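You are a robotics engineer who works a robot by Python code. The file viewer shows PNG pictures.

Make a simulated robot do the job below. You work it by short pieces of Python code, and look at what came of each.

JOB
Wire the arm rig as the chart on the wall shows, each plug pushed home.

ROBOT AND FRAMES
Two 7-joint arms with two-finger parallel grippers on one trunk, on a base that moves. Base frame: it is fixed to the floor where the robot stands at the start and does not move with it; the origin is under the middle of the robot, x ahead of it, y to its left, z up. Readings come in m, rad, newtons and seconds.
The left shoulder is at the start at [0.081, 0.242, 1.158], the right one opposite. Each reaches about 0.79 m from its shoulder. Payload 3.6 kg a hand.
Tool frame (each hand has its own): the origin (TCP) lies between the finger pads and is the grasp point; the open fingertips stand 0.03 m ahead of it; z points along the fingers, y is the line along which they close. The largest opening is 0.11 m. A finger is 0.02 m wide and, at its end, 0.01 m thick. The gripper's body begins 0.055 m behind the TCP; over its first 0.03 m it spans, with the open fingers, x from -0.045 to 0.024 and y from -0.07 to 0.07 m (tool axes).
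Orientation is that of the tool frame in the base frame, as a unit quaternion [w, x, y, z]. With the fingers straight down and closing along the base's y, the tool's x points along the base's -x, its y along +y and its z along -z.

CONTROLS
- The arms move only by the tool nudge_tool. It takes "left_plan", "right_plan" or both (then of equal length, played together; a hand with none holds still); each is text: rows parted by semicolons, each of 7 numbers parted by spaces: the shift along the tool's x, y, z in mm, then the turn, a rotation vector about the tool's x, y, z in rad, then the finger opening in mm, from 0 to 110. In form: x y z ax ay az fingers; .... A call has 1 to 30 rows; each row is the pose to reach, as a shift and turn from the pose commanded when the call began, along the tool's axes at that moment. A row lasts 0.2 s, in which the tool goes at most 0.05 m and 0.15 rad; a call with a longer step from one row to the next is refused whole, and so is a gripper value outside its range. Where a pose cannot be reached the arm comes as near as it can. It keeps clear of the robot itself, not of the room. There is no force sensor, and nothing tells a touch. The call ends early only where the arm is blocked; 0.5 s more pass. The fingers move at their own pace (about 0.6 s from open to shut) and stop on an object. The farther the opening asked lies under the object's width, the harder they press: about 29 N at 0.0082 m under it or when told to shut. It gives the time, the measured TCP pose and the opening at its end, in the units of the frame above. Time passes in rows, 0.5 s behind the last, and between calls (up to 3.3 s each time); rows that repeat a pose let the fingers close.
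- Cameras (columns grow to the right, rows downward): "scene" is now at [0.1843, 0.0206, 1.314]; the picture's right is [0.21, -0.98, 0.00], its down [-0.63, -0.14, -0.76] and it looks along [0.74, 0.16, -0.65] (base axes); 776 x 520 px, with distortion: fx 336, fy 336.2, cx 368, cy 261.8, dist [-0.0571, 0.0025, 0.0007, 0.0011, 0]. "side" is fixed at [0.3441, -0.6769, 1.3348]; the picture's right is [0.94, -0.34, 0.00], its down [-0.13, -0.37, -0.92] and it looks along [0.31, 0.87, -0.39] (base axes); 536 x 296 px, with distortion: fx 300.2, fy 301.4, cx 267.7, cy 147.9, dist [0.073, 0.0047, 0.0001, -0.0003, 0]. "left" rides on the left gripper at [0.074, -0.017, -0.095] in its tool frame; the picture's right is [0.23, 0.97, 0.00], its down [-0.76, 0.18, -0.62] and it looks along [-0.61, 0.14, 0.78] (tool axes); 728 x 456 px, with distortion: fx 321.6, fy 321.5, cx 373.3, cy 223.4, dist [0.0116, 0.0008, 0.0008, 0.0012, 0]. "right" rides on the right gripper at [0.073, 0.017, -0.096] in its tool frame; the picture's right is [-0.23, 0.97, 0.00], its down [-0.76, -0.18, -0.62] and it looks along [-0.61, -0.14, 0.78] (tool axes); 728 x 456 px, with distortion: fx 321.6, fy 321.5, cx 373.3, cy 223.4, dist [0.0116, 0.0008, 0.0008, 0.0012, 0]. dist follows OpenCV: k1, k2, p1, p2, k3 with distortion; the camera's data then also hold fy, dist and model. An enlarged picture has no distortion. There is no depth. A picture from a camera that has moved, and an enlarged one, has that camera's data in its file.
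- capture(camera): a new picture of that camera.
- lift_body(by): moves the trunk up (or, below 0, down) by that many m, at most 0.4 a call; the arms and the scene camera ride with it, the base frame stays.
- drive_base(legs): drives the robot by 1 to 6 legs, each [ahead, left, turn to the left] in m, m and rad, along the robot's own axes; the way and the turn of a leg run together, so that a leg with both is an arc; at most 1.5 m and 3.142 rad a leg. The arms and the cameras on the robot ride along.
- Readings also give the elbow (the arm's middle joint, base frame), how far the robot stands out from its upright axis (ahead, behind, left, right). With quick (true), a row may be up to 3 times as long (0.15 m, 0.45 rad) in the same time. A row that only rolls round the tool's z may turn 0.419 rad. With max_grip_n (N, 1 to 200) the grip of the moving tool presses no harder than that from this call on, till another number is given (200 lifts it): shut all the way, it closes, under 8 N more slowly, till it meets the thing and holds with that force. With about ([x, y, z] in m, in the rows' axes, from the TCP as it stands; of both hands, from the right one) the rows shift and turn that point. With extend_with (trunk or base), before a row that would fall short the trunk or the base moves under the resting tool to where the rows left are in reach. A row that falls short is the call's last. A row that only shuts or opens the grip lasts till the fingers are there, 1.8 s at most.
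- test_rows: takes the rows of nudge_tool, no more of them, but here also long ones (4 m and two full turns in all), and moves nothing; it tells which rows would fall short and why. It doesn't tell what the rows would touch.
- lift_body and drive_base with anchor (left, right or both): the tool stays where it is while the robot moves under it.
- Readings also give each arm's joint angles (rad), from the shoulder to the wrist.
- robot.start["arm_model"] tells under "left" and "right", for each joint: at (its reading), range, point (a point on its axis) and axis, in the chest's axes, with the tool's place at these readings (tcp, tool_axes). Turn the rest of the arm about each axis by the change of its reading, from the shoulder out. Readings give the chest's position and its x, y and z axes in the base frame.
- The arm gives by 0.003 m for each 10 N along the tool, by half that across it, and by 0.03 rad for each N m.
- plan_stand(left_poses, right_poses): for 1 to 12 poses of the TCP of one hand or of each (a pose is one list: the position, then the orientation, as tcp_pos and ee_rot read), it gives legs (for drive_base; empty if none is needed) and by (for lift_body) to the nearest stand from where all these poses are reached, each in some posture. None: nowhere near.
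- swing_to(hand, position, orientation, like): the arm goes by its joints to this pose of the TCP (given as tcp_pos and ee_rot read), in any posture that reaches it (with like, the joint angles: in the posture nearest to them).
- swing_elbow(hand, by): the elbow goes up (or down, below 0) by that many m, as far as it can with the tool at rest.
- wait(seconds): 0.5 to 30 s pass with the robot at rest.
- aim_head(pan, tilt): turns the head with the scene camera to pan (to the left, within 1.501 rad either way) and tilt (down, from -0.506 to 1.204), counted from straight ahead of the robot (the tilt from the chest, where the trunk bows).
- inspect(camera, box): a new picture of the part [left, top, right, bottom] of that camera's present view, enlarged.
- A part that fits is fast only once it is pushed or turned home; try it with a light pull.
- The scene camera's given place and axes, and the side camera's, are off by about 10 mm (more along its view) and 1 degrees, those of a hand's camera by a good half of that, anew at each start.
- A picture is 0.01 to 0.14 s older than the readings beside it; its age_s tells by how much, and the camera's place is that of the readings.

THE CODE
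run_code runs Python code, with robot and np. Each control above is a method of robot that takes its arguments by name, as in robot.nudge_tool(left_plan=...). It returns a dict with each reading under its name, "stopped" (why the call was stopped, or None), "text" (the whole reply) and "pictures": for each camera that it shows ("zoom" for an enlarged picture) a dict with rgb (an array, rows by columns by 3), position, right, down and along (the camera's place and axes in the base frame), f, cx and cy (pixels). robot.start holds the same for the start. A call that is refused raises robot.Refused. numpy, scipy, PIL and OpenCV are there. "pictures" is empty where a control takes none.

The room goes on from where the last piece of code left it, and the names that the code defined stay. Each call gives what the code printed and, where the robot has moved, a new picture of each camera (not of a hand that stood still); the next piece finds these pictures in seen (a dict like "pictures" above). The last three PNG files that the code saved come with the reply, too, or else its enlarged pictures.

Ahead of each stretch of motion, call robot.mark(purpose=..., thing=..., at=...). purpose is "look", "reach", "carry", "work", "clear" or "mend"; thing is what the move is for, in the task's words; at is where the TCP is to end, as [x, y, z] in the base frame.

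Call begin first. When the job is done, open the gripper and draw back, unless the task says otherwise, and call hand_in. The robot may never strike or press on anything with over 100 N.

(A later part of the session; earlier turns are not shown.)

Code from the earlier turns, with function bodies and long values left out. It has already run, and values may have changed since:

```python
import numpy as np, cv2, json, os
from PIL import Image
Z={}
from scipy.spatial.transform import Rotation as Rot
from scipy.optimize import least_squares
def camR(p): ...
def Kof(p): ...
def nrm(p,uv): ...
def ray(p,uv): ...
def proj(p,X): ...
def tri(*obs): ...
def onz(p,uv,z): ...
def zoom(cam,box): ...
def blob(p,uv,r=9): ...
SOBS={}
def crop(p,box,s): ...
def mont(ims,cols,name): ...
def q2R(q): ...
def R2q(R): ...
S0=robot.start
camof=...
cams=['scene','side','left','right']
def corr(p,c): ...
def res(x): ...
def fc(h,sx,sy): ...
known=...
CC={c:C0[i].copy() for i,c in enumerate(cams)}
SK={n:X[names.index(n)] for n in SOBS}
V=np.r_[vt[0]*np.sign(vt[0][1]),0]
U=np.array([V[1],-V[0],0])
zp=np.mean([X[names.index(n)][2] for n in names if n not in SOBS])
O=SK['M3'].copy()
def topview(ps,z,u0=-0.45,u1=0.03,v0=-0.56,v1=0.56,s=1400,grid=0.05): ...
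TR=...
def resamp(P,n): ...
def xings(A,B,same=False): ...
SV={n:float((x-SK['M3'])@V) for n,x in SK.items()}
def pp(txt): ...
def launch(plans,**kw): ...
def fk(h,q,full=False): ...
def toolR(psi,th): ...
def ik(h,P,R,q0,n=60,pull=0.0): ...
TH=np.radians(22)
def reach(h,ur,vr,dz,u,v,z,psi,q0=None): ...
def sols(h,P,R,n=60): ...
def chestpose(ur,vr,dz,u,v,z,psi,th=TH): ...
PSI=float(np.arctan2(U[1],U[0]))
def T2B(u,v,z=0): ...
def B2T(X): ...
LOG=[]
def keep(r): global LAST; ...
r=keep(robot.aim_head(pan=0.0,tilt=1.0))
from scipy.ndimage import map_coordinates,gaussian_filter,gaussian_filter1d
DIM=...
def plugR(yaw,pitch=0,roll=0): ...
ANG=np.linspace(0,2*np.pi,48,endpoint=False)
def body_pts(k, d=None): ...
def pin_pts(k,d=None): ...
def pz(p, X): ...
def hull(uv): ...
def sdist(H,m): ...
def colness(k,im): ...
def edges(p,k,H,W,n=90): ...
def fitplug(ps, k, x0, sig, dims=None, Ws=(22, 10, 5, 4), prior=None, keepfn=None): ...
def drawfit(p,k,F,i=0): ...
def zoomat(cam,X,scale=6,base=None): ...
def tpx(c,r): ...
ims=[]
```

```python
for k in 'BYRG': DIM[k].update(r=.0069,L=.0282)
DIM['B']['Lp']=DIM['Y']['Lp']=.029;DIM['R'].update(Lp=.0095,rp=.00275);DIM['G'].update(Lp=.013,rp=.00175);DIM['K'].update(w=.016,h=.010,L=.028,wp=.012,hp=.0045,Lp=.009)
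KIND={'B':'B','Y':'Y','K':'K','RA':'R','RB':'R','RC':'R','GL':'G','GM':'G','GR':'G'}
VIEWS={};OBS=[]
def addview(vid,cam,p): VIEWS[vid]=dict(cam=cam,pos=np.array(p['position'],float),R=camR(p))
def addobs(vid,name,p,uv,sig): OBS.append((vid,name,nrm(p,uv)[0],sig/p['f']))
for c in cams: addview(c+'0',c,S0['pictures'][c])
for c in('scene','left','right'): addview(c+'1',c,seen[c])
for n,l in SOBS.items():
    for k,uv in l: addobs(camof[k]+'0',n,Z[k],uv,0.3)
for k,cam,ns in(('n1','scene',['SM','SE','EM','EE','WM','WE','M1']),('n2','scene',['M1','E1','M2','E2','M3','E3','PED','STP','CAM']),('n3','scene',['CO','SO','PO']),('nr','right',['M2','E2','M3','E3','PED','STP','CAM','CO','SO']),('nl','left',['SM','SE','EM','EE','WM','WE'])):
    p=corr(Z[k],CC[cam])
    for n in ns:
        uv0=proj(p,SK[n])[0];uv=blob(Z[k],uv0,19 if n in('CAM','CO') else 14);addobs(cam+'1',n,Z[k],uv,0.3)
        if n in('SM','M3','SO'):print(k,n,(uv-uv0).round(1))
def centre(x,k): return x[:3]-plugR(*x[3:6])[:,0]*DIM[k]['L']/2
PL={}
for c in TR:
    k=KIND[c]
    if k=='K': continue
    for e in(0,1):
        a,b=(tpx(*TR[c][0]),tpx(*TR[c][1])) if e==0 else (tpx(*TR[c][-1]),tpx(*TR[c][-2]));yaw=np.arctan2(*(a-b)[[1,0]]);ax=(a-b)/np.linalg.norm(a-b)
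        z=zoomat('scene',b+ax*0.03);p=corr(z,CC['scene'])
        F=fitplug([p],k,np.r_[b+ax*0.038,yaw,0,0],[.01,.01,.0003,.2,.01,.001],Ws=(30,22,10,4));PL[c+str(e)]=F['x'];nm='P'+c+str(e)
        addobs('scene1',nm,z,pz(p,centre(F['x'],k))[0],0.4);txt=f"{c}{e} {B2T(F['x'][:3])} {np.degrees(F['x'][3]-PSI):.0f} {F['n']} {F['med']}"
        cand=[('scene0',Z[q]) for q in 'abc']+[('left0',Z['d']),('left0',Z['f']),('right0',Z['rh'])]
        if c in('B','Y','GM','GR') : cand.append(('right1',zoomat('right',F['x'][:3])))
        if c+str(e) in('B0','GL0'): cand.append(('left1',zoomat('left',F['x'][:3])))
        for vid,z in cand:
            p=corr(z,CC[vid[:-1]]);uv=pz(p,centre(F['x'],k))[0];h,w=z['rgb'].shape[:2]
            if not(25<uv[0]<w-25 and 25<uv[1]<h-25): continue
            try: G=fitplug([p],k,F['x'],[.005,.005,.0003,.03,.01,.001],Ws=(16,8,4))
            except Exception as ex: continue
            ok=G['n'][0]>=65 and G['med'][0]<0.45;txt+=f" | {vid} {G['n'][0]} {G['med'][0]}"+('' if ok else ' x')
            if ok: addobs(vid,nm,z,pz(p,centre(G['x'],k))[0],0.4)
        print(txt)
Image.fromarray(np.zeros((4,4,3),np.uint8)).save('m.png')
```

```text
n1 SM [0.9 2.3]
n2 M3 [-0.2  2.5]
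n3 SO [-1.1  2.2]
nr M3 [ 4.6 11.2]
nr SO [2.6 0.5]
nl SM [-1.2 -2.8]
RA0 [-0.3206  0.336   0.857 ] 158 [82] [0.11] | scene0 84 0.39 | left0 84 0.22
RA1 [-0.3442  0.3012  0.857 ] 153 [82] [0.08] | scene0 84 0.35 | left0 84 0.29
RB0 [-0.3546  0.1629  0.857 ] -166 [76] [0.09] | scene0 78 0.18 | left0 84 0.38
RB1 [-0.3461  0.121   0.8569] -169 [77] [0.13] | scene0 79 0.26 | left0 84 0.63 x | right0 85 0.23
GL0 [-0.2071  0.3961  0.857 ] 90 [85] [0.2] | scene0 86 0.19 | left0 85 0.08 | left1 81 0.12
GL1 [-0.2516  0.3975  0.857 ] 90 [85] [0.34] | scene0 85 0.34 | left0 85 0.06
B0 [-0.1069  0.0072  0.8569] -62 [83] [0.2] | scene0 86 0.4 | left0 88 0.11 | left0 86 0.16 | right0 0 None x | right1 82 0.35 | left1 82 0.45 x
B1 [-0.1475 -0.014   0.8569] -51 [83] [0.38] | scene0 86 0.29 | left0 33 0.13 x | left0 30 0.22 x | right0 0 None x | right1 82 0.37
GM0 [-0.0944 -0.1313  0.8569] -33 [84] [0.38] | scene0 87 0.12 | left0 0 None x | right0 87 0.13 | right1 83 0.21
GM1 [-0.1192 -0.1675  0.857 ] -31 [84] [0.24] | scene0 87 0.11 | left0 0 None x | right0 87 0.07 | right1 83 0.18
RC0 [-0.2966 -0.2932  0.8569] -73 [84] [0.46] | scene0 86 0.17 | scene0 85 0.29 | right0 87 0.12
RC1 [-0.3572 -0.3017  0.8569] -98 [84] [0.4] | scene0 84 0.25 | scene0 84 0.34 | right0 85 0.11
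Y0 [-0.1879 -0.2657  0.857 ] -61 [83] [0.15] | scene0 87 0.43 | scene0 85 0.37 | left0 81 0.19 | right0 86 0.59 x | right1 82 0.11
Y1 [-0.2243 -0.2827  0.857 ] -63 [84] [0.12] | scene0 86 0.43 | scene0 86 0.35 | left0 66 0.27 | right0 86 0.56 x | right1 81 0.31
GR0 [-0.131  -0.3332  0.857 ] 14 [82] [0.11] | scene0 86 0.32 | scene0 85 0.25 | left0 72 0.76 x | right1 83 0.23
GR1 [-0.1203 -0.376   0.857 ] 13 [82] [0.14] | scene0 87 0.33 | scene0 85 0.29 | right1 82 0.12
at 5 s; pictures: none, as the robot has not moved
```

```python
MS={'left':[],'right':[]}
def addmount(h,r,p):
    R=q2R(r[h+'_ee_rot']);MS[h].append(np.r_[R.T@(p['position']-np.array(r[h+'_tcp_pos'])),Rot.from_matrix(R.T@camR(p)).as_rotvec()])
for h in MS: addmount(h,S0,S0['pictures'][h]);addmount(h,LAST,seen[h])
GIV={'left':np.array([.074,-.017,-.095]),'right':np.array([.073,.017,-.096])}
def Mnom(h):
    A=np.array(MS[h]);n=len(A);return (A[:,:3].sum(0)+4*GIV[h])/(n+4),Rot.from_rotvec(A[:,3:].mean(0)).as_matrix()
FOBS=[]  # finger corners: hand, sx, sy, opening, normalised uv, sigma
for (k,uv,_),(sx,sy) in zip(known[:8],[(1,-1),(-1,-1),(1,1),(-1,1)]*2): FOBS.append((camof[k],sx,sy,0.11,nrm(Z[k],uv)[0],3/Z[k]['f']))
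SN=list(SK);CAL=dict(C={c:CC[c].copy() for c in cams},O=np.r_[SK['M3']],psi=PSI,sv=np.array([SV[n] for n in SN]),zp=zp,P={},N={},fg=np.array([.0098,.0005]))
def rv2R(v): return cv2.Rodrigues(np.array(v,float))[0]
def BA(sp=0.0005,sr=0.001,verbose=True,extra=None):
    vs=list(VIEWS);pn=sorted({o[1] for o in OBS if o[1] not in SN})
    for n in pn:
        if n not in CAL['P']: CAL['P'][n]=centre(PL[n[1:]],KIND[n[1:-1]])[:2]
    x0=np.r_[np.concatenate([CAL['C'][c] for c in cams]),CAL['O'],CAL['psi'],CAL['sv'],CAL['zp'],CAL['fg'],np.concatenate([CAL['P'][n] for n in pn]),np.concatenate([CAL['N'].get(v,np.zeros(6)) for v in vs])]
    iv=np.array([vs.index(o[0]) for o in OBS]);ip=np.array([(SN+pn).index(o[1]) for o in OBS]);m=np.array([o[2] for o in OBS]);sg=np.array([o[3] for o in OBS])
    ic=np.array([cams.index(VIEWS[v]['cam']) for v in vs]);P0=np.array([VIEWS[v]['pos'] for v in vs]);R0=np.array([VIEWS[v]['R'] for v in vs]);MN={h:Mnom(h) for h in MS}
    def un(x): return x[:24].reshape(4,6),x[24:27],x[27],x[28:46],x[46],x[47:49],x[49:49+2*len(pn)].reshape(-1,2),x[49+2*len(pn):].reshape(-1,6)
    def f(x,full=False):
        C,O_,psi,sv,zp_,fg,P,N=un(x);V_=np.array([-np.sin(psi),np.cos(psi),0])
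        X=np.vstack([O_+sv[:,None]*V_,np.c_[P,np.full(len(P),zp_)]])
        Rn=Rot.from_rotvec(N[:,3:]).as_matrix()@R0;pos=P0+N[:,:3]+np.einsum('nij,nj->ni',Rn,C[ic,:3]);R=Rn@Rot.from_rotvec(C[ic,3:]).as_matrix()
        Xc=np.einsum('nji,nj->ni',R[iv],X[ip]-pos[iv]);r=(Xc[:,:2]/Xc[:,2:]-m)/sg[:,None];rf=[]
        for h,sx,sy,op,mm,s_ in FOBS:
            c=C[cams.index(h)];t,Rm=MN[h];Xc=(Rm@rv2R(c[3:])).T@(np.array([sx*fg[0],sy*(op/2+fg[1]),.03])-t-Rm@c[:3]);rf.append((Xc[:2]/Xc[2]-mm)/s_)
        if full: return r,np.array(rf)
        r=r.ravel();r=np.sign(r)*2*np.sqrt(np.log1p((r/2)**2))
        pr=(C/np.r_[[.008]*3,[.012]*3]*np.array([1,1,1.6,1.6])[:,None]).ravel()
        return np.r_[r,np.ravel(rf),pr,(N/np.r_[[sp]*3,[sr]*3]).ravel(),sv[SN.index('M3')]/1e-5,(fg-[.0098,.0005])/.0005,extra(*un(x),vs) if extra else []]
    s=least_squares(f,x0,x_scale=1e-3,max_nfev=30);C,O_,psi,sv,zp_,fg,P,N=un(s.x)
    CAL.update(C={c:C[i].copy() for i,c in enumerate(cams)},O=O_.copy(),psi=psi,sv=sv.copy(),zp=zp_,fg=fg.copy());CAL['P'].update(zip(pn,P));CAL['N'].update(zip(vs,N))
    global O,U,V,PSI,ZP,ZS
    PSI=float(psi);U=np.array([np.cos(psi),np.sin(psi),0]);V=np.array([-U[1],U[0],0]);O=np.r_[O_[:2],0];ZP=float(zp_);ZS=float(O_[2]);CC.update(CAL['C'])
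    for n,v in zip(SN,sv): SK[n]=O_+v*V;SV[n]=float(v)
    if verbose:
        sd=np.sqrt(np.diag(np.linalg.inv(s.jac.T@s.jac)));r,rf=f(s.x,True)
        print('C',C*1000,'\nsd',sd[:24].reshape(4,6)*1000,'\nO',O_,sd[24:27],'psi',psi,'zp',zp_,sd[46],'fg',fg,'\nsv',sv*1000)
        for i,v in enumerate(vs): print(v,(iv==i).sum(),'rms %.2f'%np.sqrt((r[iv==i]**2).mean()),(N[i]*1000).round(2))
        print('finger',rf.round(1).ravel())
BA()
```

```text
C [[-5.5667  1.7835  5.3137 -0.7818 -4.4986 -1.3938]
 [ 6.5744  2.7331 -6.9017 -1.2835 11.0127  2.0403]
 [ 3.0511  7.8474 -3.5488 -2.2311  7.1791  7.5716]
 [ 1.7187  5.181  -1.2312  0.0407 11.9811  6.6292]] 
sd [[0.6982 0.8124 1.1085 1.3363 1.1213 1.1442]
 [3.2541 5.8093 2.1028 4.5513 2.9401 5.6669]
 [0.2598 0.392  1.0912 2.2066 1.4248 1.1149]
 [0.2702 0.3354 1.0731 1.808  1.4541 1.1411]] 
O [0.8505 0.196  0.91  ] [0.0011 0.0006 0.0013] psi 0.28369444146987655 zp 0.8565848012573738 0.0012562566746248047 fg [0.0098 0.0006] 
sv [ 432.1913  396.2412  336.3524  300.4103  240.4941  204.5259  143.6941  107.7274   71.8712   35.8407   -0.      -36.0292  -71.8913 -107.7614 -143.7439
 -222.6347 -318.1347 -413.9548]
scene0 41 rms 0.34 [ 0.11  0.02 -0.4   0.13  0.02 -0.04]
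side0 18 rms 0.29 [ 0.01 -0.04  0.   -0.01 -0.01 -0.08]
left0 9 rms 0.44 [-0.13  0.14  0.33 -0.35 -0.47  0.12]
right0 5 rms 0.19 [-0.14  0.42  0.24  0.86 -0.18  0.9 ]
scene1 35 rms 0.47 [ 0.01  0.03  0.39 -0.09 -0.01  0.1 ]
left1 7 rms 0.35 [-0.37 -0.07 -0.33  0.38  0.93 -0.04]
right1 17 rms 21.13 [ 0.51 -0.51 -0.24 -0.56 -0.14 -1.18]
finger [ 0.1 -0.1  0.1  0.4 -0.1 -0.2 -0.4  0.4 -0.2  0.1  0.2  0.5  0.1  0.4  0.1 -1.1]
at 5 s; pictures: none, as the robot has not moved
```

```python
def campose(vid):
    v=VIEWS[vid];N=CAL['N'].get(vid,np.zeros(6));C=CC[v['cam']];Rn=rv2R(N[3:])@v['R'];return v['pos']+N[:3]+Rn@C[:3],Rn@rv2R(C[3:])
def obsres(o):
    pos,R=campose(o[0]);X=SK[o[1]] if o[1] in SK else np.r_[CAL['P'][o[1]],ZP];Xc=R.T@(X-pos);return (Xc[:2]/Xc[2]-o[2])/o[3]
bad=[o for o in OBS if np.abs(obsres(o)).max()>4];print([(o[0],o[1],obsres(o)) for o in bad])
OBS[:]=[o for o in OBS if np.abs(obsres(o)).max()<=4];BA(verbose=False);print(O,PSI,ZP,ZS)
def toolpose(h,p=None,r=None):
    r=r or LAST;P=np.array(r[h+'_tcp_pos']);R=q2R(r[h+'_ee_rot'])
    if p is not None:
        t,Rm=Mnom(h);R2=camR(p)@Rm.T;P2=p['position']-R2@t;return (P+P2)/2,rv2R(cv2.Rodrigues(R2@R.T)[0].ravel()/2)@R
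    return P,R
def yawtilt(R): 
    psi=np.arctan2(-R[0,1],R[1,1]);f=np.array([np.cos(psi),np.sin(psi),0]);return psi,np.arctan2(R[:,2]@f,-R[2,2])
def wrap(a): return (a+np.pi)%(2*np.pi)-np.pi
def path(h,ways,vmax=0.045,wmax=0.14,start=None,rad=0.04,ease=1.5):
    # ways: list of (P, yaw or None, tilt or None, opening mm or None); yaw continuous (no wrapping) from the present one; None = spread over the way
    P0,R0=start or toolpose(h);y0,t0=yawtilt(R0);y0=PSI+wrap(y0-PSI)
    if h in YAW: y0=YAW[h]+wrap(y0-YAW[h])
    W=[np.r_[P0,y0,t0,GRIP[h]]]+[np.r_[w[0],[np.nan if a is None else a for a in w[1:4]]] for w in ways];W=np.array(W,float)
    s=np.r_[0,np.cumsum(np.linalg.norm(np.diff(W[:,:3],axis=0),axis=1)+1e-6)]
    for j in(3,4,5):
        m=~np.isnan(W[:,j]);W[:,j]=np.interp(s,s[m],W[m,j])
    Q=[W[0]]
    for i in range(1,len(W)-1):
        la,lb=s[i]-s[i-1],s[i+1]-s[i];a=W[i]+(W[i-1]-W[i])*min(rad/la,0.5);b=W[i]+(W[i+1]-W[i])*min(rad/lb,0.5)
        Q+=[(1-t)**2*a+2*t*(1-t)*W[i]+t*t*b for t in np.linspace(0,1,9)]
    Q=np.array(Q+[W[-1]]);D=np.diff(Q,axis=0);c=np.r_[0,np.cumsum(np.maximum(np.linalg.norm(D[:,:3],axis=1)/vmax,np.hypot(D[:,3],D[:,4])/wmax)+1e-9)]
    n=int(np.ceil(c[-1]+ease));tt=np.linspace(0,n,n*20+1);vel=np.clip(np.minimum(tt,n-tt)/max(min(ease,n/2),1e-6),1e-3,1);cs=np.r_[0,np.cumsum((vel[1:]+vel[:-1])/2)];cs=cs/cs[-1]*c[-1]
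    S=np.array([np.interp(cs[20::20],c,Q[:,j]) for j in range(6)]).T
    E0=toolR(y0,t0).T@R0;e0=cv2.Rodrigues(E0)[0].ravel()
    return [(q[:3],toolR(q[3],q[4])@rv2R(e0*(1-(i+1)/n)),q[5],q[3]) for i,q in enumerate(S)],(P0,R0)
def rowtxt(poses,start):
    P0,R0=start;out=[];prev=np.zeros(3)
    for P,R,g,*_ in poses:
        a=Rot.from_matrix(R0.T@R).as_rotvec();n=np.linalg.norm(a)
        if n>1e-6:
            a2=a*(n-2*np.pi)/n
            if np.linalg.norm(a2-prev)<np.linalg.norm(a-prev): a=a2
        prev=a;out.append('%.2f %.2f %.2f %.4f %.4f %.4f %.1f'%(*(R0.T@(P-P0)*1000),*a,g))
    return '; '.join(out)
YAW={};GRIP={'left':110,'right':110}
def test(h,poses,start):
    step=int(np.ceil(len(poses)/30));ps=poses[::-1][::step][::-1]
    r=robot.test_rows(**{h+'_plan':rowtxt(ps,start)});print(len(poses),'rows:',r['text'][:700]);return r
def go(h,poses,start,**kw):
    k=int(np.ceil(len(poses)/30));m=int(np.ceil(len(poses)/k))
    for i in range(0,len(poses),m):
        ps=poses[i:i+m];r=keep(robot.nudge_tool(**{h+'_plan':rowtxt(ps,start)},**kw));GRIP[h]=ps[-1][2];start=ps[-1][:2]
        if len(ps[-1])>3: YAW[h]=ps[-1][3]
        if r['stopped']: print('STOPPED',r['stopped'],r['text'][:500]);break
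    P,R=toolpose(h);print('t',r['t'],h,'T',B2T(P),'err mm',((P-start[0])*1000).round(1),'rot',(cv2.Rodrigues(R@start[1].T)[0].ravel()*1000).round(0),'grip',r[h+'_grip_width'],'q',np.round(r[h+'_joint angles'],2),'elbow',B2T(r[h+'_elbow']).round(2))
    return r
FWD=0.0240
def grasp_pose(x,k,th=TH,clear=0.0015):
    f=np.array([np.cos(x[3]),np.sin(x[3]),0]);low=.03*np.cos(th)+.01*np.sin(th);fr=.01*np.cos(th)+.03*np.sin(th)
    P=x[:3]-f*(fr+0.0035);P[2]=ZP-0.007+clear+low;return P
z=corr(zoomat('scene',PL['B0'][:3]),CC['scene']);x=PL['B0'].copy();x[2]=ZP
F=fitplug([z],'B',x,[.01,.01,.0003,.2,.01,.001],Ws=(16,8,4));X=F['x'];print(B2T(X[:3]),np.degrees(X[3]-PSI))
G=grasp_pose(X,'B');pre=G+[0,0,0.045]
pl=path('right',[(pre+[0,0,0.05],X[3],TH,34),(pre,X[3],TH,34)]);test('right',*pl)
```

```text
[('right1', 'M2', array([ -6.8221, -44.985 ])), ('right1', 'E2', array([  1.9973, -61.6284])), ('right1', 'M3', array([ -7.1632, -45.205 ])), ('right1', 'E3', array([  2.7644, -63.5924])), ('right1', 'CAM', array([  5.1   , -39.8598])), ('right1', 'CO', array([  1.9997, -38.5356])), ('right1', 'SO', array([-1.6266, -4.6058]))]
[0.8504 0.1961 0.    ] 0.28353102484136145 0.8567463679818441 0.9102956028319221
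[-0.1056  0.0072  0.8567] -61.520416793895244
11 rows: every row is in reach
at 5 s; pictures: scene, side, 072_zoom.png
```

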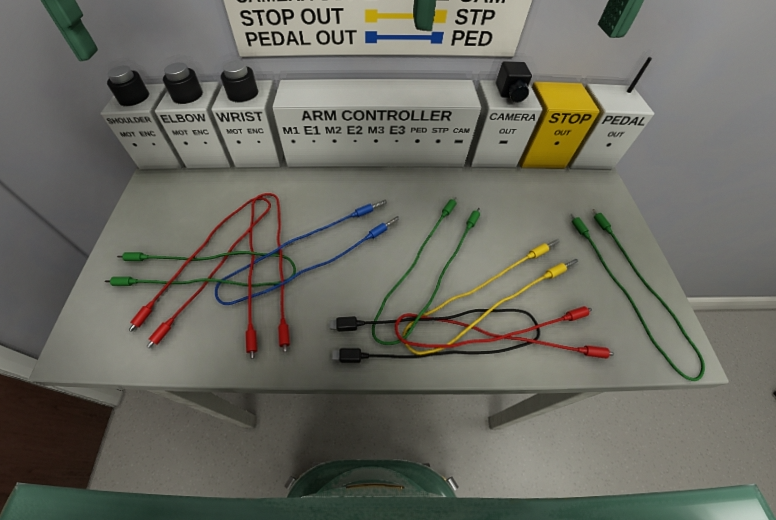

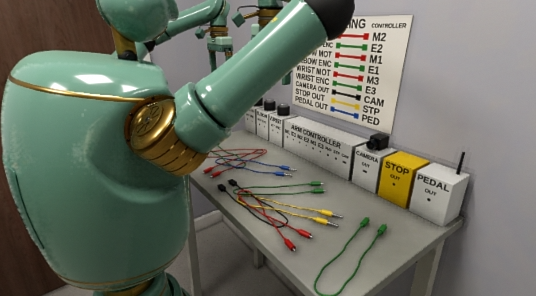

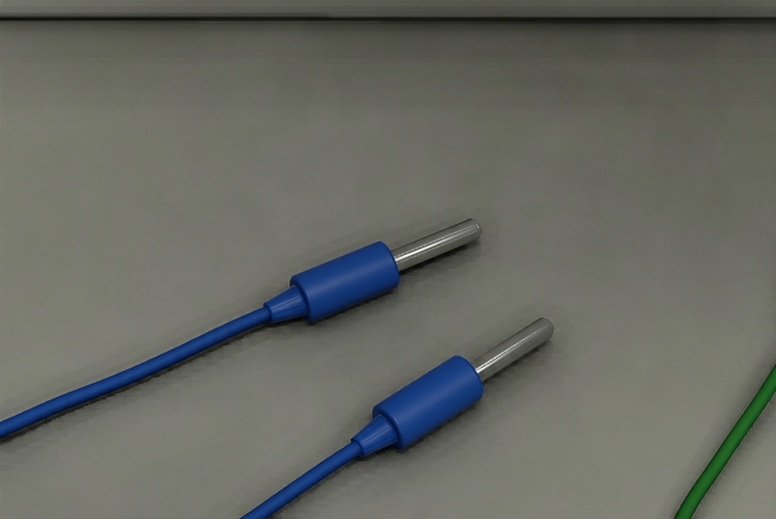

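```python
from scipy import ndimage as ndi
def rectify(p,C,ex,ey,half=(.012,.008),res=.00005):
    a=np.arange(-half[0],half[0],res);b=np.arange(-half[1],half[1],res);A,B=np.meshgrid(a,b)
    uv=pz(p,C+A.reshape(-1,1)*ex+B.reshape(-1,1)*ey).reshape(A.shape+(2,)).astype('f4');h,w=p['rgb'].shape[:2]
    return cv2.remap(np.ascontiguousarray(p['rgb']),uv[...,0],uv[...,1],cv2.INTER_CUBIC),A,B,(uv[...,0]>1)&(uv[...,0]<w-2)&(uv[...,1]>1)&(uv[...,1]<h-2)
def sockfit(p,n,tol=.004):
    im,A,B,ok=rectify(p,SK[n],-V,np.array([0,0,-1.]),half=(.013,.009),res=.0001);g=im.max(2).astype(float)
    bg=np.percentile(g[ok],70) if ok.any() else 0;near=ok&(np.hypot(A,B)<tol+.002)
    if not near.any(): return None
    lo=np.percentile(g[near],3)
    if lo>0.5*bg: return None
    lab,m=ndi.label(g<lo+0.35*(bg-lo));best=None
    for i in range(1,m+1):
        w=lab==i;ar=w.sum()*1e-8
        if ar<5e-6 or w[0].any() or w[-1].any() or w[:,0].any() or w[:,-1].any() or not ok[ndi.binary_dilation(w,iterations=4)].all(): continue
        wd=ndi.binary_dilation(ndi.binary_fill_holes(w),iterations=4);wt=np.clip((lo+0.55*(bg-lo)-g)/(0.4*(bg-lo)),0,1)*wd;wt[ndi.binary_erosion(ndi.binary_fill_holes(w),iterations=3)]=1
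        a,b=(wt*A).sum()/wt.sum(),(wt*B).sum()/wt.sum();sa,sb=np.sqrt((wt*(A-a)**2).sum()/wt.sum()),np.sqrt((wt*(B-b)**2).sum()/wt.sum())
        shape=abs(sa/sb-1)<0.12 and abs(ar/(4*np.pi*sa*sb)-1)<0.15 if n not in('CAM','CO') else 1.7<sa/sb<3.2 and abs(ar/(12*sa*sb)-1)<0.15
        if np.hypot(a,b)<tol and shape and (best is None or np.hypot(a,b)<np.hypot(*best[:2])): best=(a,b,sa,sb)
    if best is None: return None
    X=SK[n]-V*best[0]-np.array([0,0,best[1]]);return pz(p,X)[0],best
def addsocks(vid,z,names,sig=0.3,p=None,tol=.004):
    p=p or corr(z,CC[VIEWS[vid]['cam']]);out={}
    for n in names:
        s=sockfit(p,n,tol)
        if s: addobs(vid,n,z,s[0],sig);out[n]=(np.array([s[1][0],s[1][1],4*s[1][2],4*s[1][3]])*1000).round(2).tolist()
    return out
OBS[:]=[o for o in OBS if not(o[0] in('right1','left1','scene1') and o[1] in SK)]
for k,vid in(('n1','scene1'),('n2','scene1'),('n3','scene1'),('nr','right1'),('nl','left1')): print(k,addsocks(vid,Z[k],SN))
BA(verbose=False);print(O,PSI,ZP,ZS,CC['right']*1000)
robot.mark(purpose='reach',thing='blue lead plug for PED',at=G.tolist())
r=go('right',*pl)
```

```text
n1 {'SM': [0.08, 0.31, 6.63, 6.46], 'SE': [0.09, 0.33, 4.62, 4.49], 'EM': [0.07, 0.35, 6.5, 6.38], 'EE': [0.08, 0.38, 4.58, 4.44], 'WM': [0.07, 0.31, 6.5, 6.34], 'WE': [0.06, 0.33, 4.54, 4.43], 'M1': [0.02, 0.41, 6.51, 6.35]}
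n2 {'M1': [0.06, 0.46, 6.54, 6.36], 'E1': [0.04, 0.49, 4.58, 4.43], 'M2': [0.06, 0.47, 6.54, 6.42], 'E2': [0.06, 0.5, 4.61, 4.47], 'M3': [0.03, 0.43, 6.58, 6.4], 'E3': [0.03, 0.47, 4.65, 4.47], 'PED': [-0.01, 0.47, 7.43, 7.39], 'STP': [0.06, 0.46, 7.4, 7.34], 'CAM': [0.05, 0.5, 15.24, 6.43]}
n3 {'CO': [-0.04, 0.37, 15.23, 6.59], 'SO': [0.01, 0.47, 7.32, 7.21], 'PO': [-0.01, 0.5, 7.38, 7.29]}
nr {'M2': [-1.43, 0.85, 6.53, 6.25], 'E2': [-1.32, 0.78, 4.69, 4.28], 'M3': [-1.22, 0.64, 6.59, 6.18], 'PED': [-1.13, 0.61, 7.54, 7.15], 'STP': [-1.01, 0.57, 7.49, 7.15], 'CAM': [-1.03, 0.54, 15.25, 6.26], 'CO': [-1.01, 0.46, 15.17, 6.22], 'SO': [-0.93, 0.38, 7.2, 6.98]}
nl {'SM': [0.58, -1.31, 6.47, 6.15], 'SE': [0.48, -1.35, 4.54, 4.1], 'EM': [0.31, -1.43, 6.48, 6.13], 'EE': [0.23, -1.46, 4.57, 4.13], 'WM': [0.04, -1.7, 6.44, 6.15], 'WE': [-0.07, -1.73, 4.54, 4.14]}
[0.8503 0.1961 0.    ] 0.2839626765783188 0.8567522340893032 0.9103854199316094 [ 1.5632  5.0492 -1.256  -0.8806 12.8778  6.7597]
t 7.4 right T [-0.1175  0.0287  0.9265] err mm [-0.6  0.2 -1.3] rot [ 5.  3. -2.] grip 0.0342 q [ 1.89 -0.18 -2.01  1.13 -2.06  1.79 -1.35] elbow [-0.27 -0.16  1.19]
at 7 s; pictures: scene, right, side
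```

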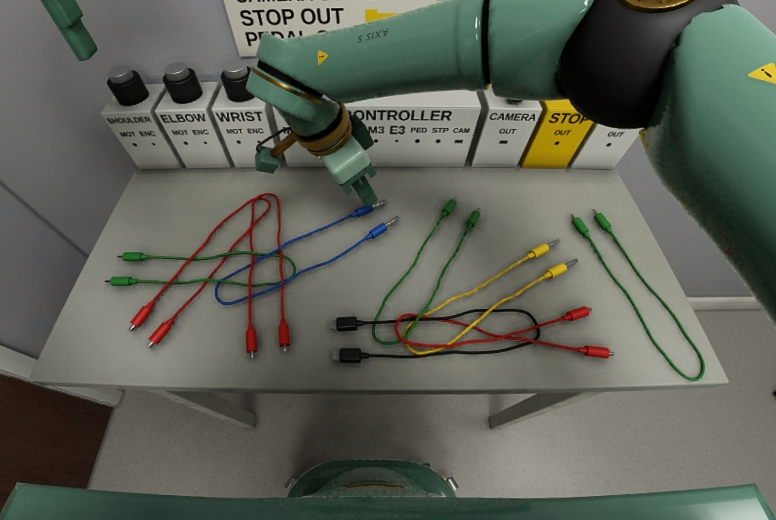

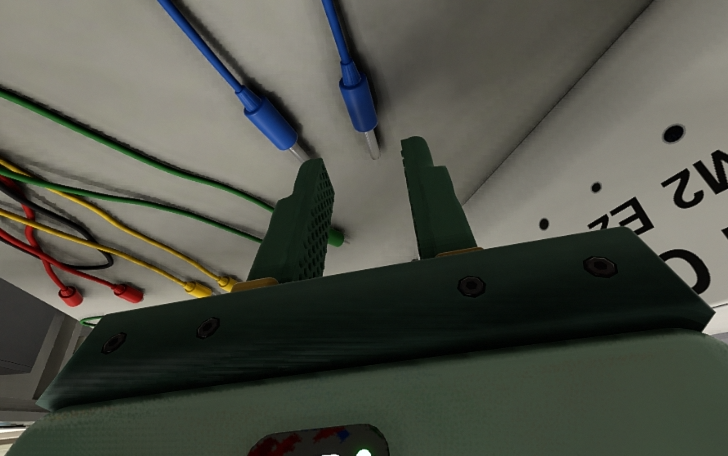

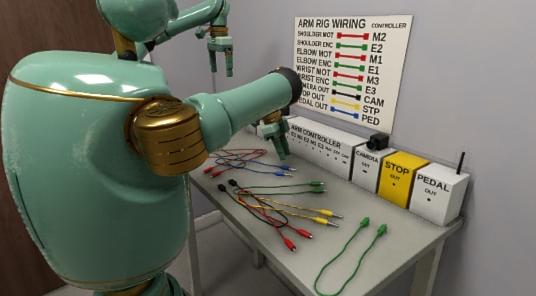

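```python
addmount('right',LAST,seen['right']);print(np.array(MS['right']))
addview('right2','right',seen['right'])
ims=[]
for nm in('B0','B1'):
    z=zoomat('right',centre(PL[nm],'B'),4);p=corr(z,CC['right']);x=PL[nm].copy();x[2]=ZP
    F=fitplug([p],'B',x,[.005,.005,.0002,.05,.01,.001],dims=['r','L'],Ws=(22,10,4));print(nm,B2T(F['x'][:3]),np.degrees(F['x'][3]-PSI),np.degrees(F['x'][4]),F['dims'],F['n'],F['med'])
    addobs('right2','P'+nm,z,pz(p,F['x'][:3]-plugR(*F['x'][3:])[:,0]*F['dims']['L']/2)[0],0.8);ims.append(drawfit(p,'B',F))
for n in('M2','E2','M3'):
    z=zoomat('right',SK[n],4);print(addsocks('right2',z,[n],0.6))
ims.append(z)
z=zoom('right',[280,120,462,234]);Z['rf3']=z;p=corr(z,CC['right']);im=(255*(z['rgb']/255.)**0.5).astype(np.uint8).copy()
t,Rm=Mnom('right');Rt=camR(z)@Rm.T;Pt=z['position']-Rt@t
for sx in(-1,1):
    for sy in(-1,1):
        uv=pz(p,Pt+Rt@[sx*CAL['fg'][0],sy*(LAST['right_grip_width']/2+CAL['fg'][1]),.03])[0];print(sx,sy,uv);cv2.drawMarker(im,tuple(int(round(a)) for a in uv),(255,0,0),cv2.MARKER_CROSS,10,1)
ims.append(im);mont(ims,2,'m.png')
BA()
```

```text
[[ 0.0725  0.0165 -0.0959 -0.4773 -0.6042  1.724 ]
 [ 0.0736  0.0176 -0.0955 -0.4786 -0.6042  1.7249]
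 [ 0.0731  0.0172 -0.0962 -0.479  -0.6049  1.7235]]
B0 [-0.1053  0.0081  0.8568] -61.21163491838558 0.05374403509267734 {'r': 0.00689, 'L': 0.02805} [82] [0.15]
B1 [-0.1458 -0.0133  0.8568] -51.14725445896386 0.11404623571458584 {'r': 0.00691, 'L': 0.02808} [81] [0.08]
{'M2': [-0.79, 0.58, 6.62, 6.47]}
{'E2': [-0.82, 0.55, 4.62, 4.45]}
{'M3': [-1.0, 0.42, 6.57, 6.45]}
-1 -1 [220.6505 291.4911]
-1 1 [509.4853 232.2181]
1 -1 [168.2942 148.4247]
1 1 [480.3857  79.2395]
C [[-5.6962  1.3987  5.9686 -1.5742 -4.5248 -1.6095]
 [ 6.7189  2.8946 -6.2477 -1.5074 10.9457  2.1668]
 [ 3.0642  7.7663 -2.9392 -2.0425  7.0762  7.4972]
 [ 1.5099  5.0109 -0.7004 -0.1191 12.7682  7.2373]] 
sd [[0.6503 0.6756 0.8209 1.1093 1.0712 1.1023]
 [3.1293 5.7828 1.8062 4.5426 2.9098 5.6496]
 [0.2506 0.3275 0.7669 1.8275 1.3755 1.0722]
 [0.2359 0.2467 0.7105 1.2232 1.2316 1.0477]] 
O [0.8506 0.1962 0.9094] [0.0006 0.0004 0.0007] psi 0.2838700717412511 zp 0.8560771106027787 0.000706124956187821 fg [0.0098 0.0004] 
sv [ 432.0108  396.084   336.231   300.293   240.4049  204.4553  143.6547  107.7044   71.8461   35.881    -0.      -35.9393  -71.846  -107.7705 -143.6669
 -222.4846 -318.0954 -413.8001]
scene0 41 rms 0.35 [ 0.08  0.03 -0.44  0.14  0.   -0.04]
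side0 18 rms 0.27 [ 0.02 -0.03 -0.   -0.02 -0.01 -0.08]
left0 9 rms 0.45 [-0.11  0.27  0.33 -0.28 -0.55  0.3 ]
right0 5 rms 0.21 [-0.08  0.42  0.17  0.65 -0.13  1.19]
scene1 35 rms 0.43 [ 0.05  0.03  0.42 -0.11  0.01  0.1 ]
left1 7 rms 0.27 [-0.36 -0.01 -0.46  0.35  1.03 -0.16]
right1 16 rms 0.56 [ 0.43 -0.59 -0.07 -0.6  -0.37 -0.69]
right2 5 rms 0.24 [-0.03 -0.11  0.06  0.45 -0.33 -0.72]
finger [-0.  -0.2 -0.1  0.4 -0.  -0.2 -0.4  0.4 -0.1  0.1  0.3  0.5  0.1  0.4  0.1 -1.2]
at 7 s; pictures: m.png
```

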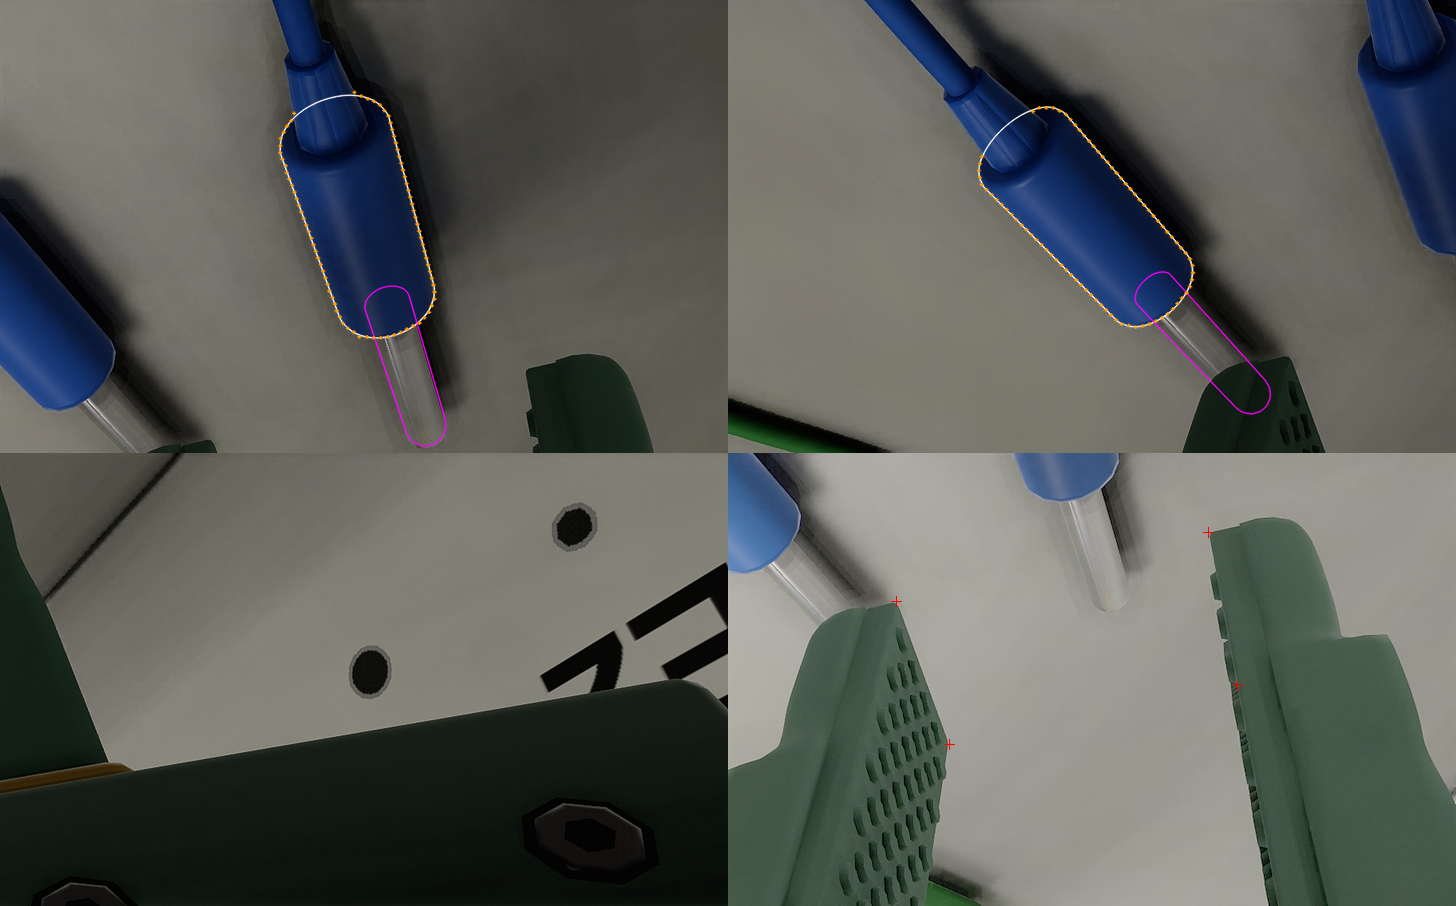

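```python
for (sx,sy,uv) in((1,-1,(168,150)),(-1,-1,(219.5,292)),(1,1,(482,80))): FOBS.append(('right',sx,sy,0.0342,nrm(Z['rf3'],uv)[0],2/Z['rf3']['f']))
BA(verbose=False);print(O,PSI,ZP,ZS,CC['right']*1000)
def tool_of(h,z):   # tool pose that belongs to a (nominal) hand picture
    t,Rm=Mnom(h);Rt=camR(z)@Rm.T;return np.array(z['position'])-Rt@t,Rt
def vcorr(z,vid):   # picture with the view's fitted pose noise
    N=CAL['N'][vid];q=dict(z);R=rv2R(N[3:])@camR(z);q['position']=np.array(z['position'])+N[:3];q['right'],q['down'],q['along']=R.T;return q
z=vcorr(zoomat('right',centre(PL['B0'],'B'),4),'right2');p=corr(z,CC['right']);x=PL['B0'].copy();x[2]=ZP
F=fitplug([p],'B',x,[.005,.005,.00001,.05,.001,.001],dims=['r','L'],Ws=(22,10,4));print(B2T(F['x'][:3]),np.degrees(F['x'][3]-PSI),F['dims'],F['n'],F['med'])
X=F['x'];G=grasp_pose(X,'B');st=tool_of('right',z);print(B2T(G),B2T(st[0]))
poses,_=path('right',[(G+[0,0,0.02],X[3],TH,30),(G,X[3],TH,26)],start=st,vmax=0.02)
poses+=[poses[-1][:2]+(0,X[3])]
robot.mark(purpose='reach',thing='blue lead plug for PED',at=G.tolist())
r=go('right',poses,st)
Rg=toolR(X[3],TH);EXP=(Rg.T@(X[:3]-G),Rg.T@plugR(*X[3:]));print(EXP)
```

```text
[0.8504 0.1964 0.    ] 0.28404543083870304 0.8564610300603257 0.9098047911665459 [ 1.5192  5.0779 -1.2445 -0.2192 12.8464  7.1288]
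[-0.1055  0.0074  0.8565] -61.27016279625226 {'r': 0.00691, 'L': 0.02812} [82] [0.16]
[-0.1171  0.0284  0.8825] [-0.1177  0.0283  0.9269]
t 9.1 right T [-0.1154  0.0287  0.8839] err mm [1.5 0.8 1.4] rot [-3. -3. -1.] grip 0.0127 q [ 1.8  -0.2  -2.05  1.08 -2.1   1.73 -1.32] elbow [-0.27 -0.15  1.16]
(array([-0.0125, -0.    ,  0.0332]), array([[-0.9274,  0.    , -0.3742],
       [-0.    ,  1.    ,  0.    ],
       [ 0.3742,  0.    , -0.9274]]))
at 9 s; pictures: scene, right, side, 083_zoom.png
```

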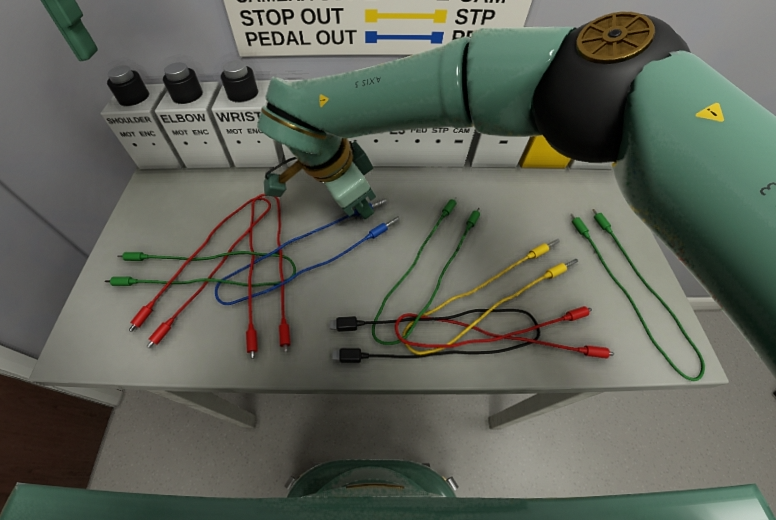

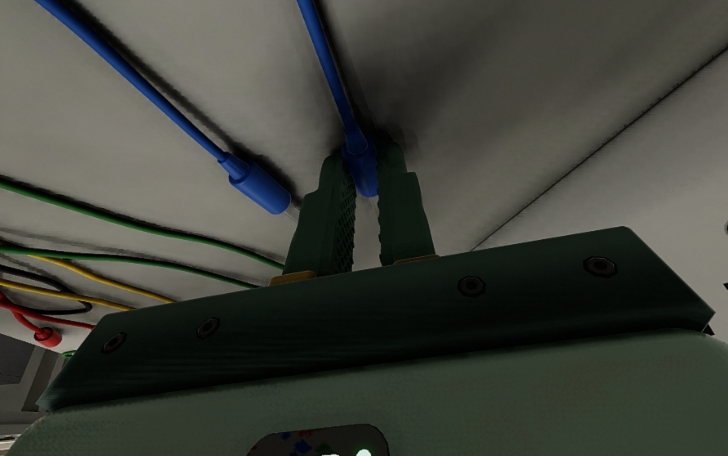

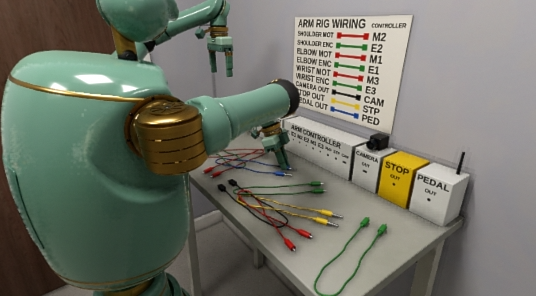

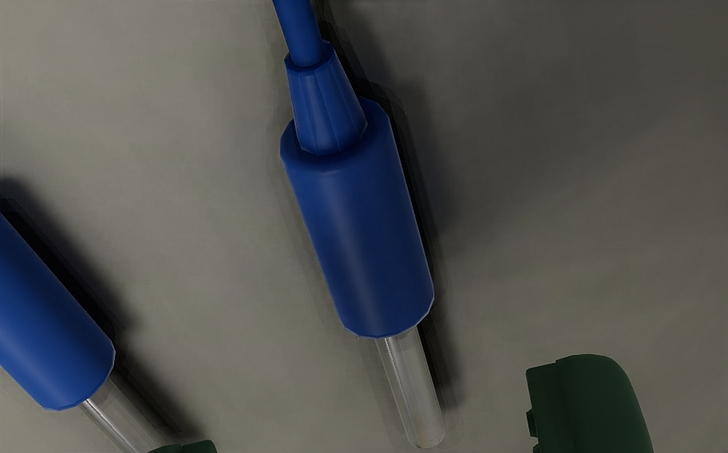

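```python
addmount('right',LAST,seen['right']);print(MS['right'][-1])
def gam(im,g=0.6): return (255*(np.asarray(im)/255.)**g).astype(np.uint8)
st=tool_of('right',seen['right']);print('tool by camera',B2T(st[0]),(st[0]-G)*1000,cv2.Rodrigues(st[1]@Rg.T)[0].ravel()*1000)
z=zoomat('right',centre(X,'B')+plugR(*X[3:])[:,0]*0.003,4);p=corr(z,CC['right'])
F=fitplug([p],'B',X,[.002,.002,.002,.02,.05,.001],Ws=(14,8,4));print(B2T(F['x'][:3]),np.degrees(F['x'][3]-PSI),np.degrees(F['x'][4]),F['n'],F['med'],F['sd'])
print('in tool',st[1].T@(F['x'][:3]-st[0]))
z2=zoomat('scene',X[:3]);p2=corr(z2,CC['scene'])
mont([gam(z['rgb']),gam(drawfit(p,'B',F)),z2['rgb']],2,'m.png')
```

```text
[ 0.0731  0.017  -0.0951 -0.4809 -0.6033  1.724 ]
tool by camera [-0.1151  0.0285  0.8833] [1.8942 0.6359 0.7637] [-2.8424 -4.1881 -0.3932]
[-0.104   0.0085  0.857 ] -61.70718049927986 -0.20623836262508233 [57] [0.45] [0.0003 0.0005 0.0004 0.0042 0.012  0.001 ]
in tool [-0.0112  0.0001  0.033 ]
at 9 s; pictures: m.png
```

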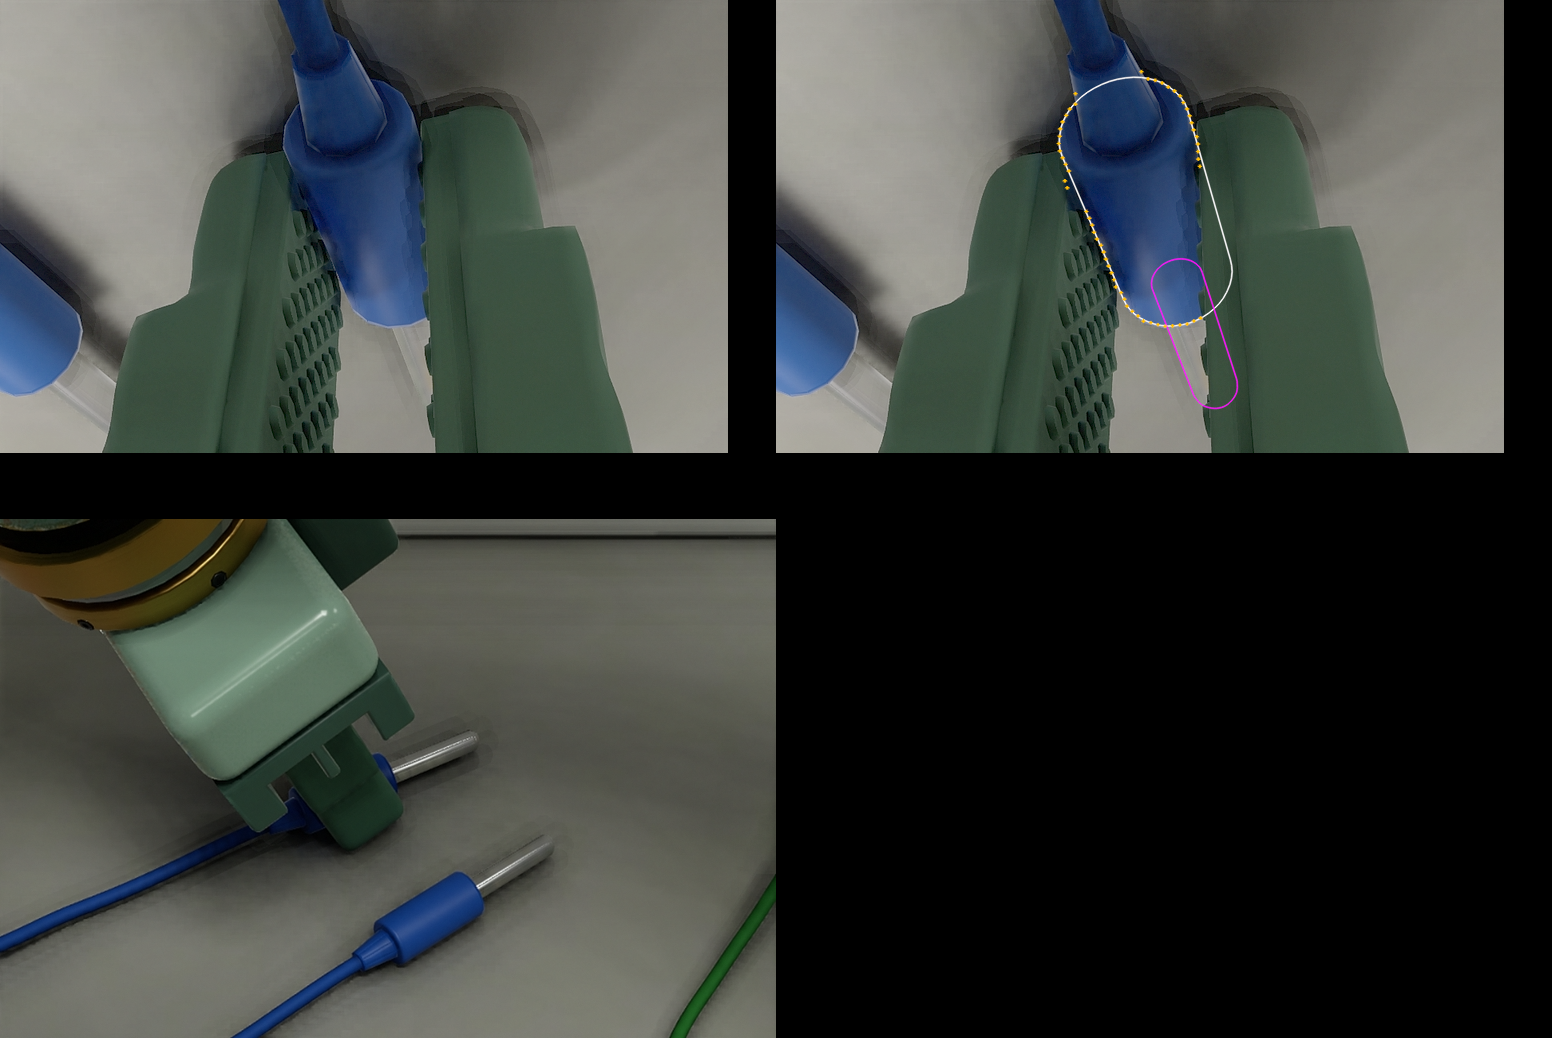

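```python
z=zoomat('right',centre(PL['B1'],'B'),4);p=corr(z,CC['right']);x=PL['B1'].copy();x[2]=ZP
F1=fitplug([p],'B',x,[.005,.005,.005,.05,.001,.001],Ws=(22,10,4));print(B2T(centre(F1['x'],'B')),B2T(np.r_[CAL['P']['PB1'],ZP]),np.degrees(F1['x'][3]-PSI),F1['n'],F1['med'])
# pin tip in the head camera before / after
a=corr(Z['n2'],CC['scene']);b=p2
ia=rectify(a,X[:3]+plugR(*X[3:])[:,0]*0.015,-V,-U,half=(.02,.015),res=.0001)[0];ib=rectify(b,X[:3]+plugR(*X[3:])[:,0]*0.015,-V,-U,half=(.02,.015),res=.0001)[0]
mont([ia,ib,(ia/2+ib/2).astype(np.uint8)],3,'m.png')
```

```text
[-0.1542 -0.003   0.8561] [-0.155  -0.003   0.8565] -52.058951744170514 [77] [0.24]
at 9 s; pictures: m.png
```

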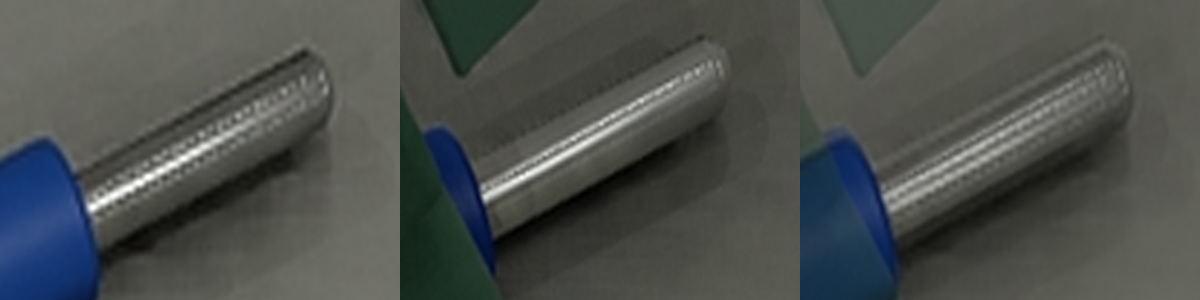

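```python
HOLD={}
def tool_for(h,front,yaw=None):   # tool pose that puts the held plug's front face there, level
    c,Rp=HOLD[h];a=Rp[:,0];th=np.arctan2(a[2],-a[0]);dy=np.arcsin(a[1]);yaw=PSI if yaw is None else yaw
    R=toolR(yaw-dy,th);return front-R@c,yaw-dy,th
def campic(h,P,R):
    t,Rm=Mnom(h);q=dict(S0['pictures'][h]);q['position']=P+R@t;q['right'],q['down'],q['along']=(R@Rm).T;return corr(q,CC[h])
HOLD['right']=(np.array([-0.0112,0,0.033]),EXP[1])
P,yw,th=tool_for('right',SK['PED']-U*(DIM['B']['Lp']+0.010))
c=campic('right',P,toolR(yw,th))
for n in('M3','E3','PED','STP','CAM'):
    uv=proj(c,SK[n])[0];print(n,uv,'edge row',292+(uv[0]-228)*(227-292)/(625-228))
P0=toolpose('right')[0];y0=YAW['right']
pl=path('right',[(P0+[0,0,0.04],y0,TH,0),(P-U*0.025+[0,0,0.004],yw,th,0),(P,yw,th,0)],vmax=0.035)
GRIP['right']=0
res_=test('right',*pl)
if 'every row' in res_['text']:
    robot.mark(purpose='carry',thing='blue lead plug to PED',at=P.tolist());r=go('right',*pl)
```

```text
M3 [511.4828 199.412 ] edge row 245.5859353371886
E3 [446.509  211.6502] edge row 256.22396756085567
PED [385.0822 223.2476] edge row 266.2812465456118
STP [326.6904 234.2968] edge row 275.84162505553707
CAM [271.053  244.8472] edge row 284.9510142119838
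11 rows: every row is in reach
t 12.0 right T [-0.0621 -0.0724  0.9357] err mm [-0.2 -0.6 -0.5] rot [-1.  1.  2.] grip 0.0127 q [ 1.96  0.31 -2.03  1.53 -2.08  1.25 -2.19] elbow [-0.27 -0.31  1.21]
at 12 s; pictures: scene, right, side
```

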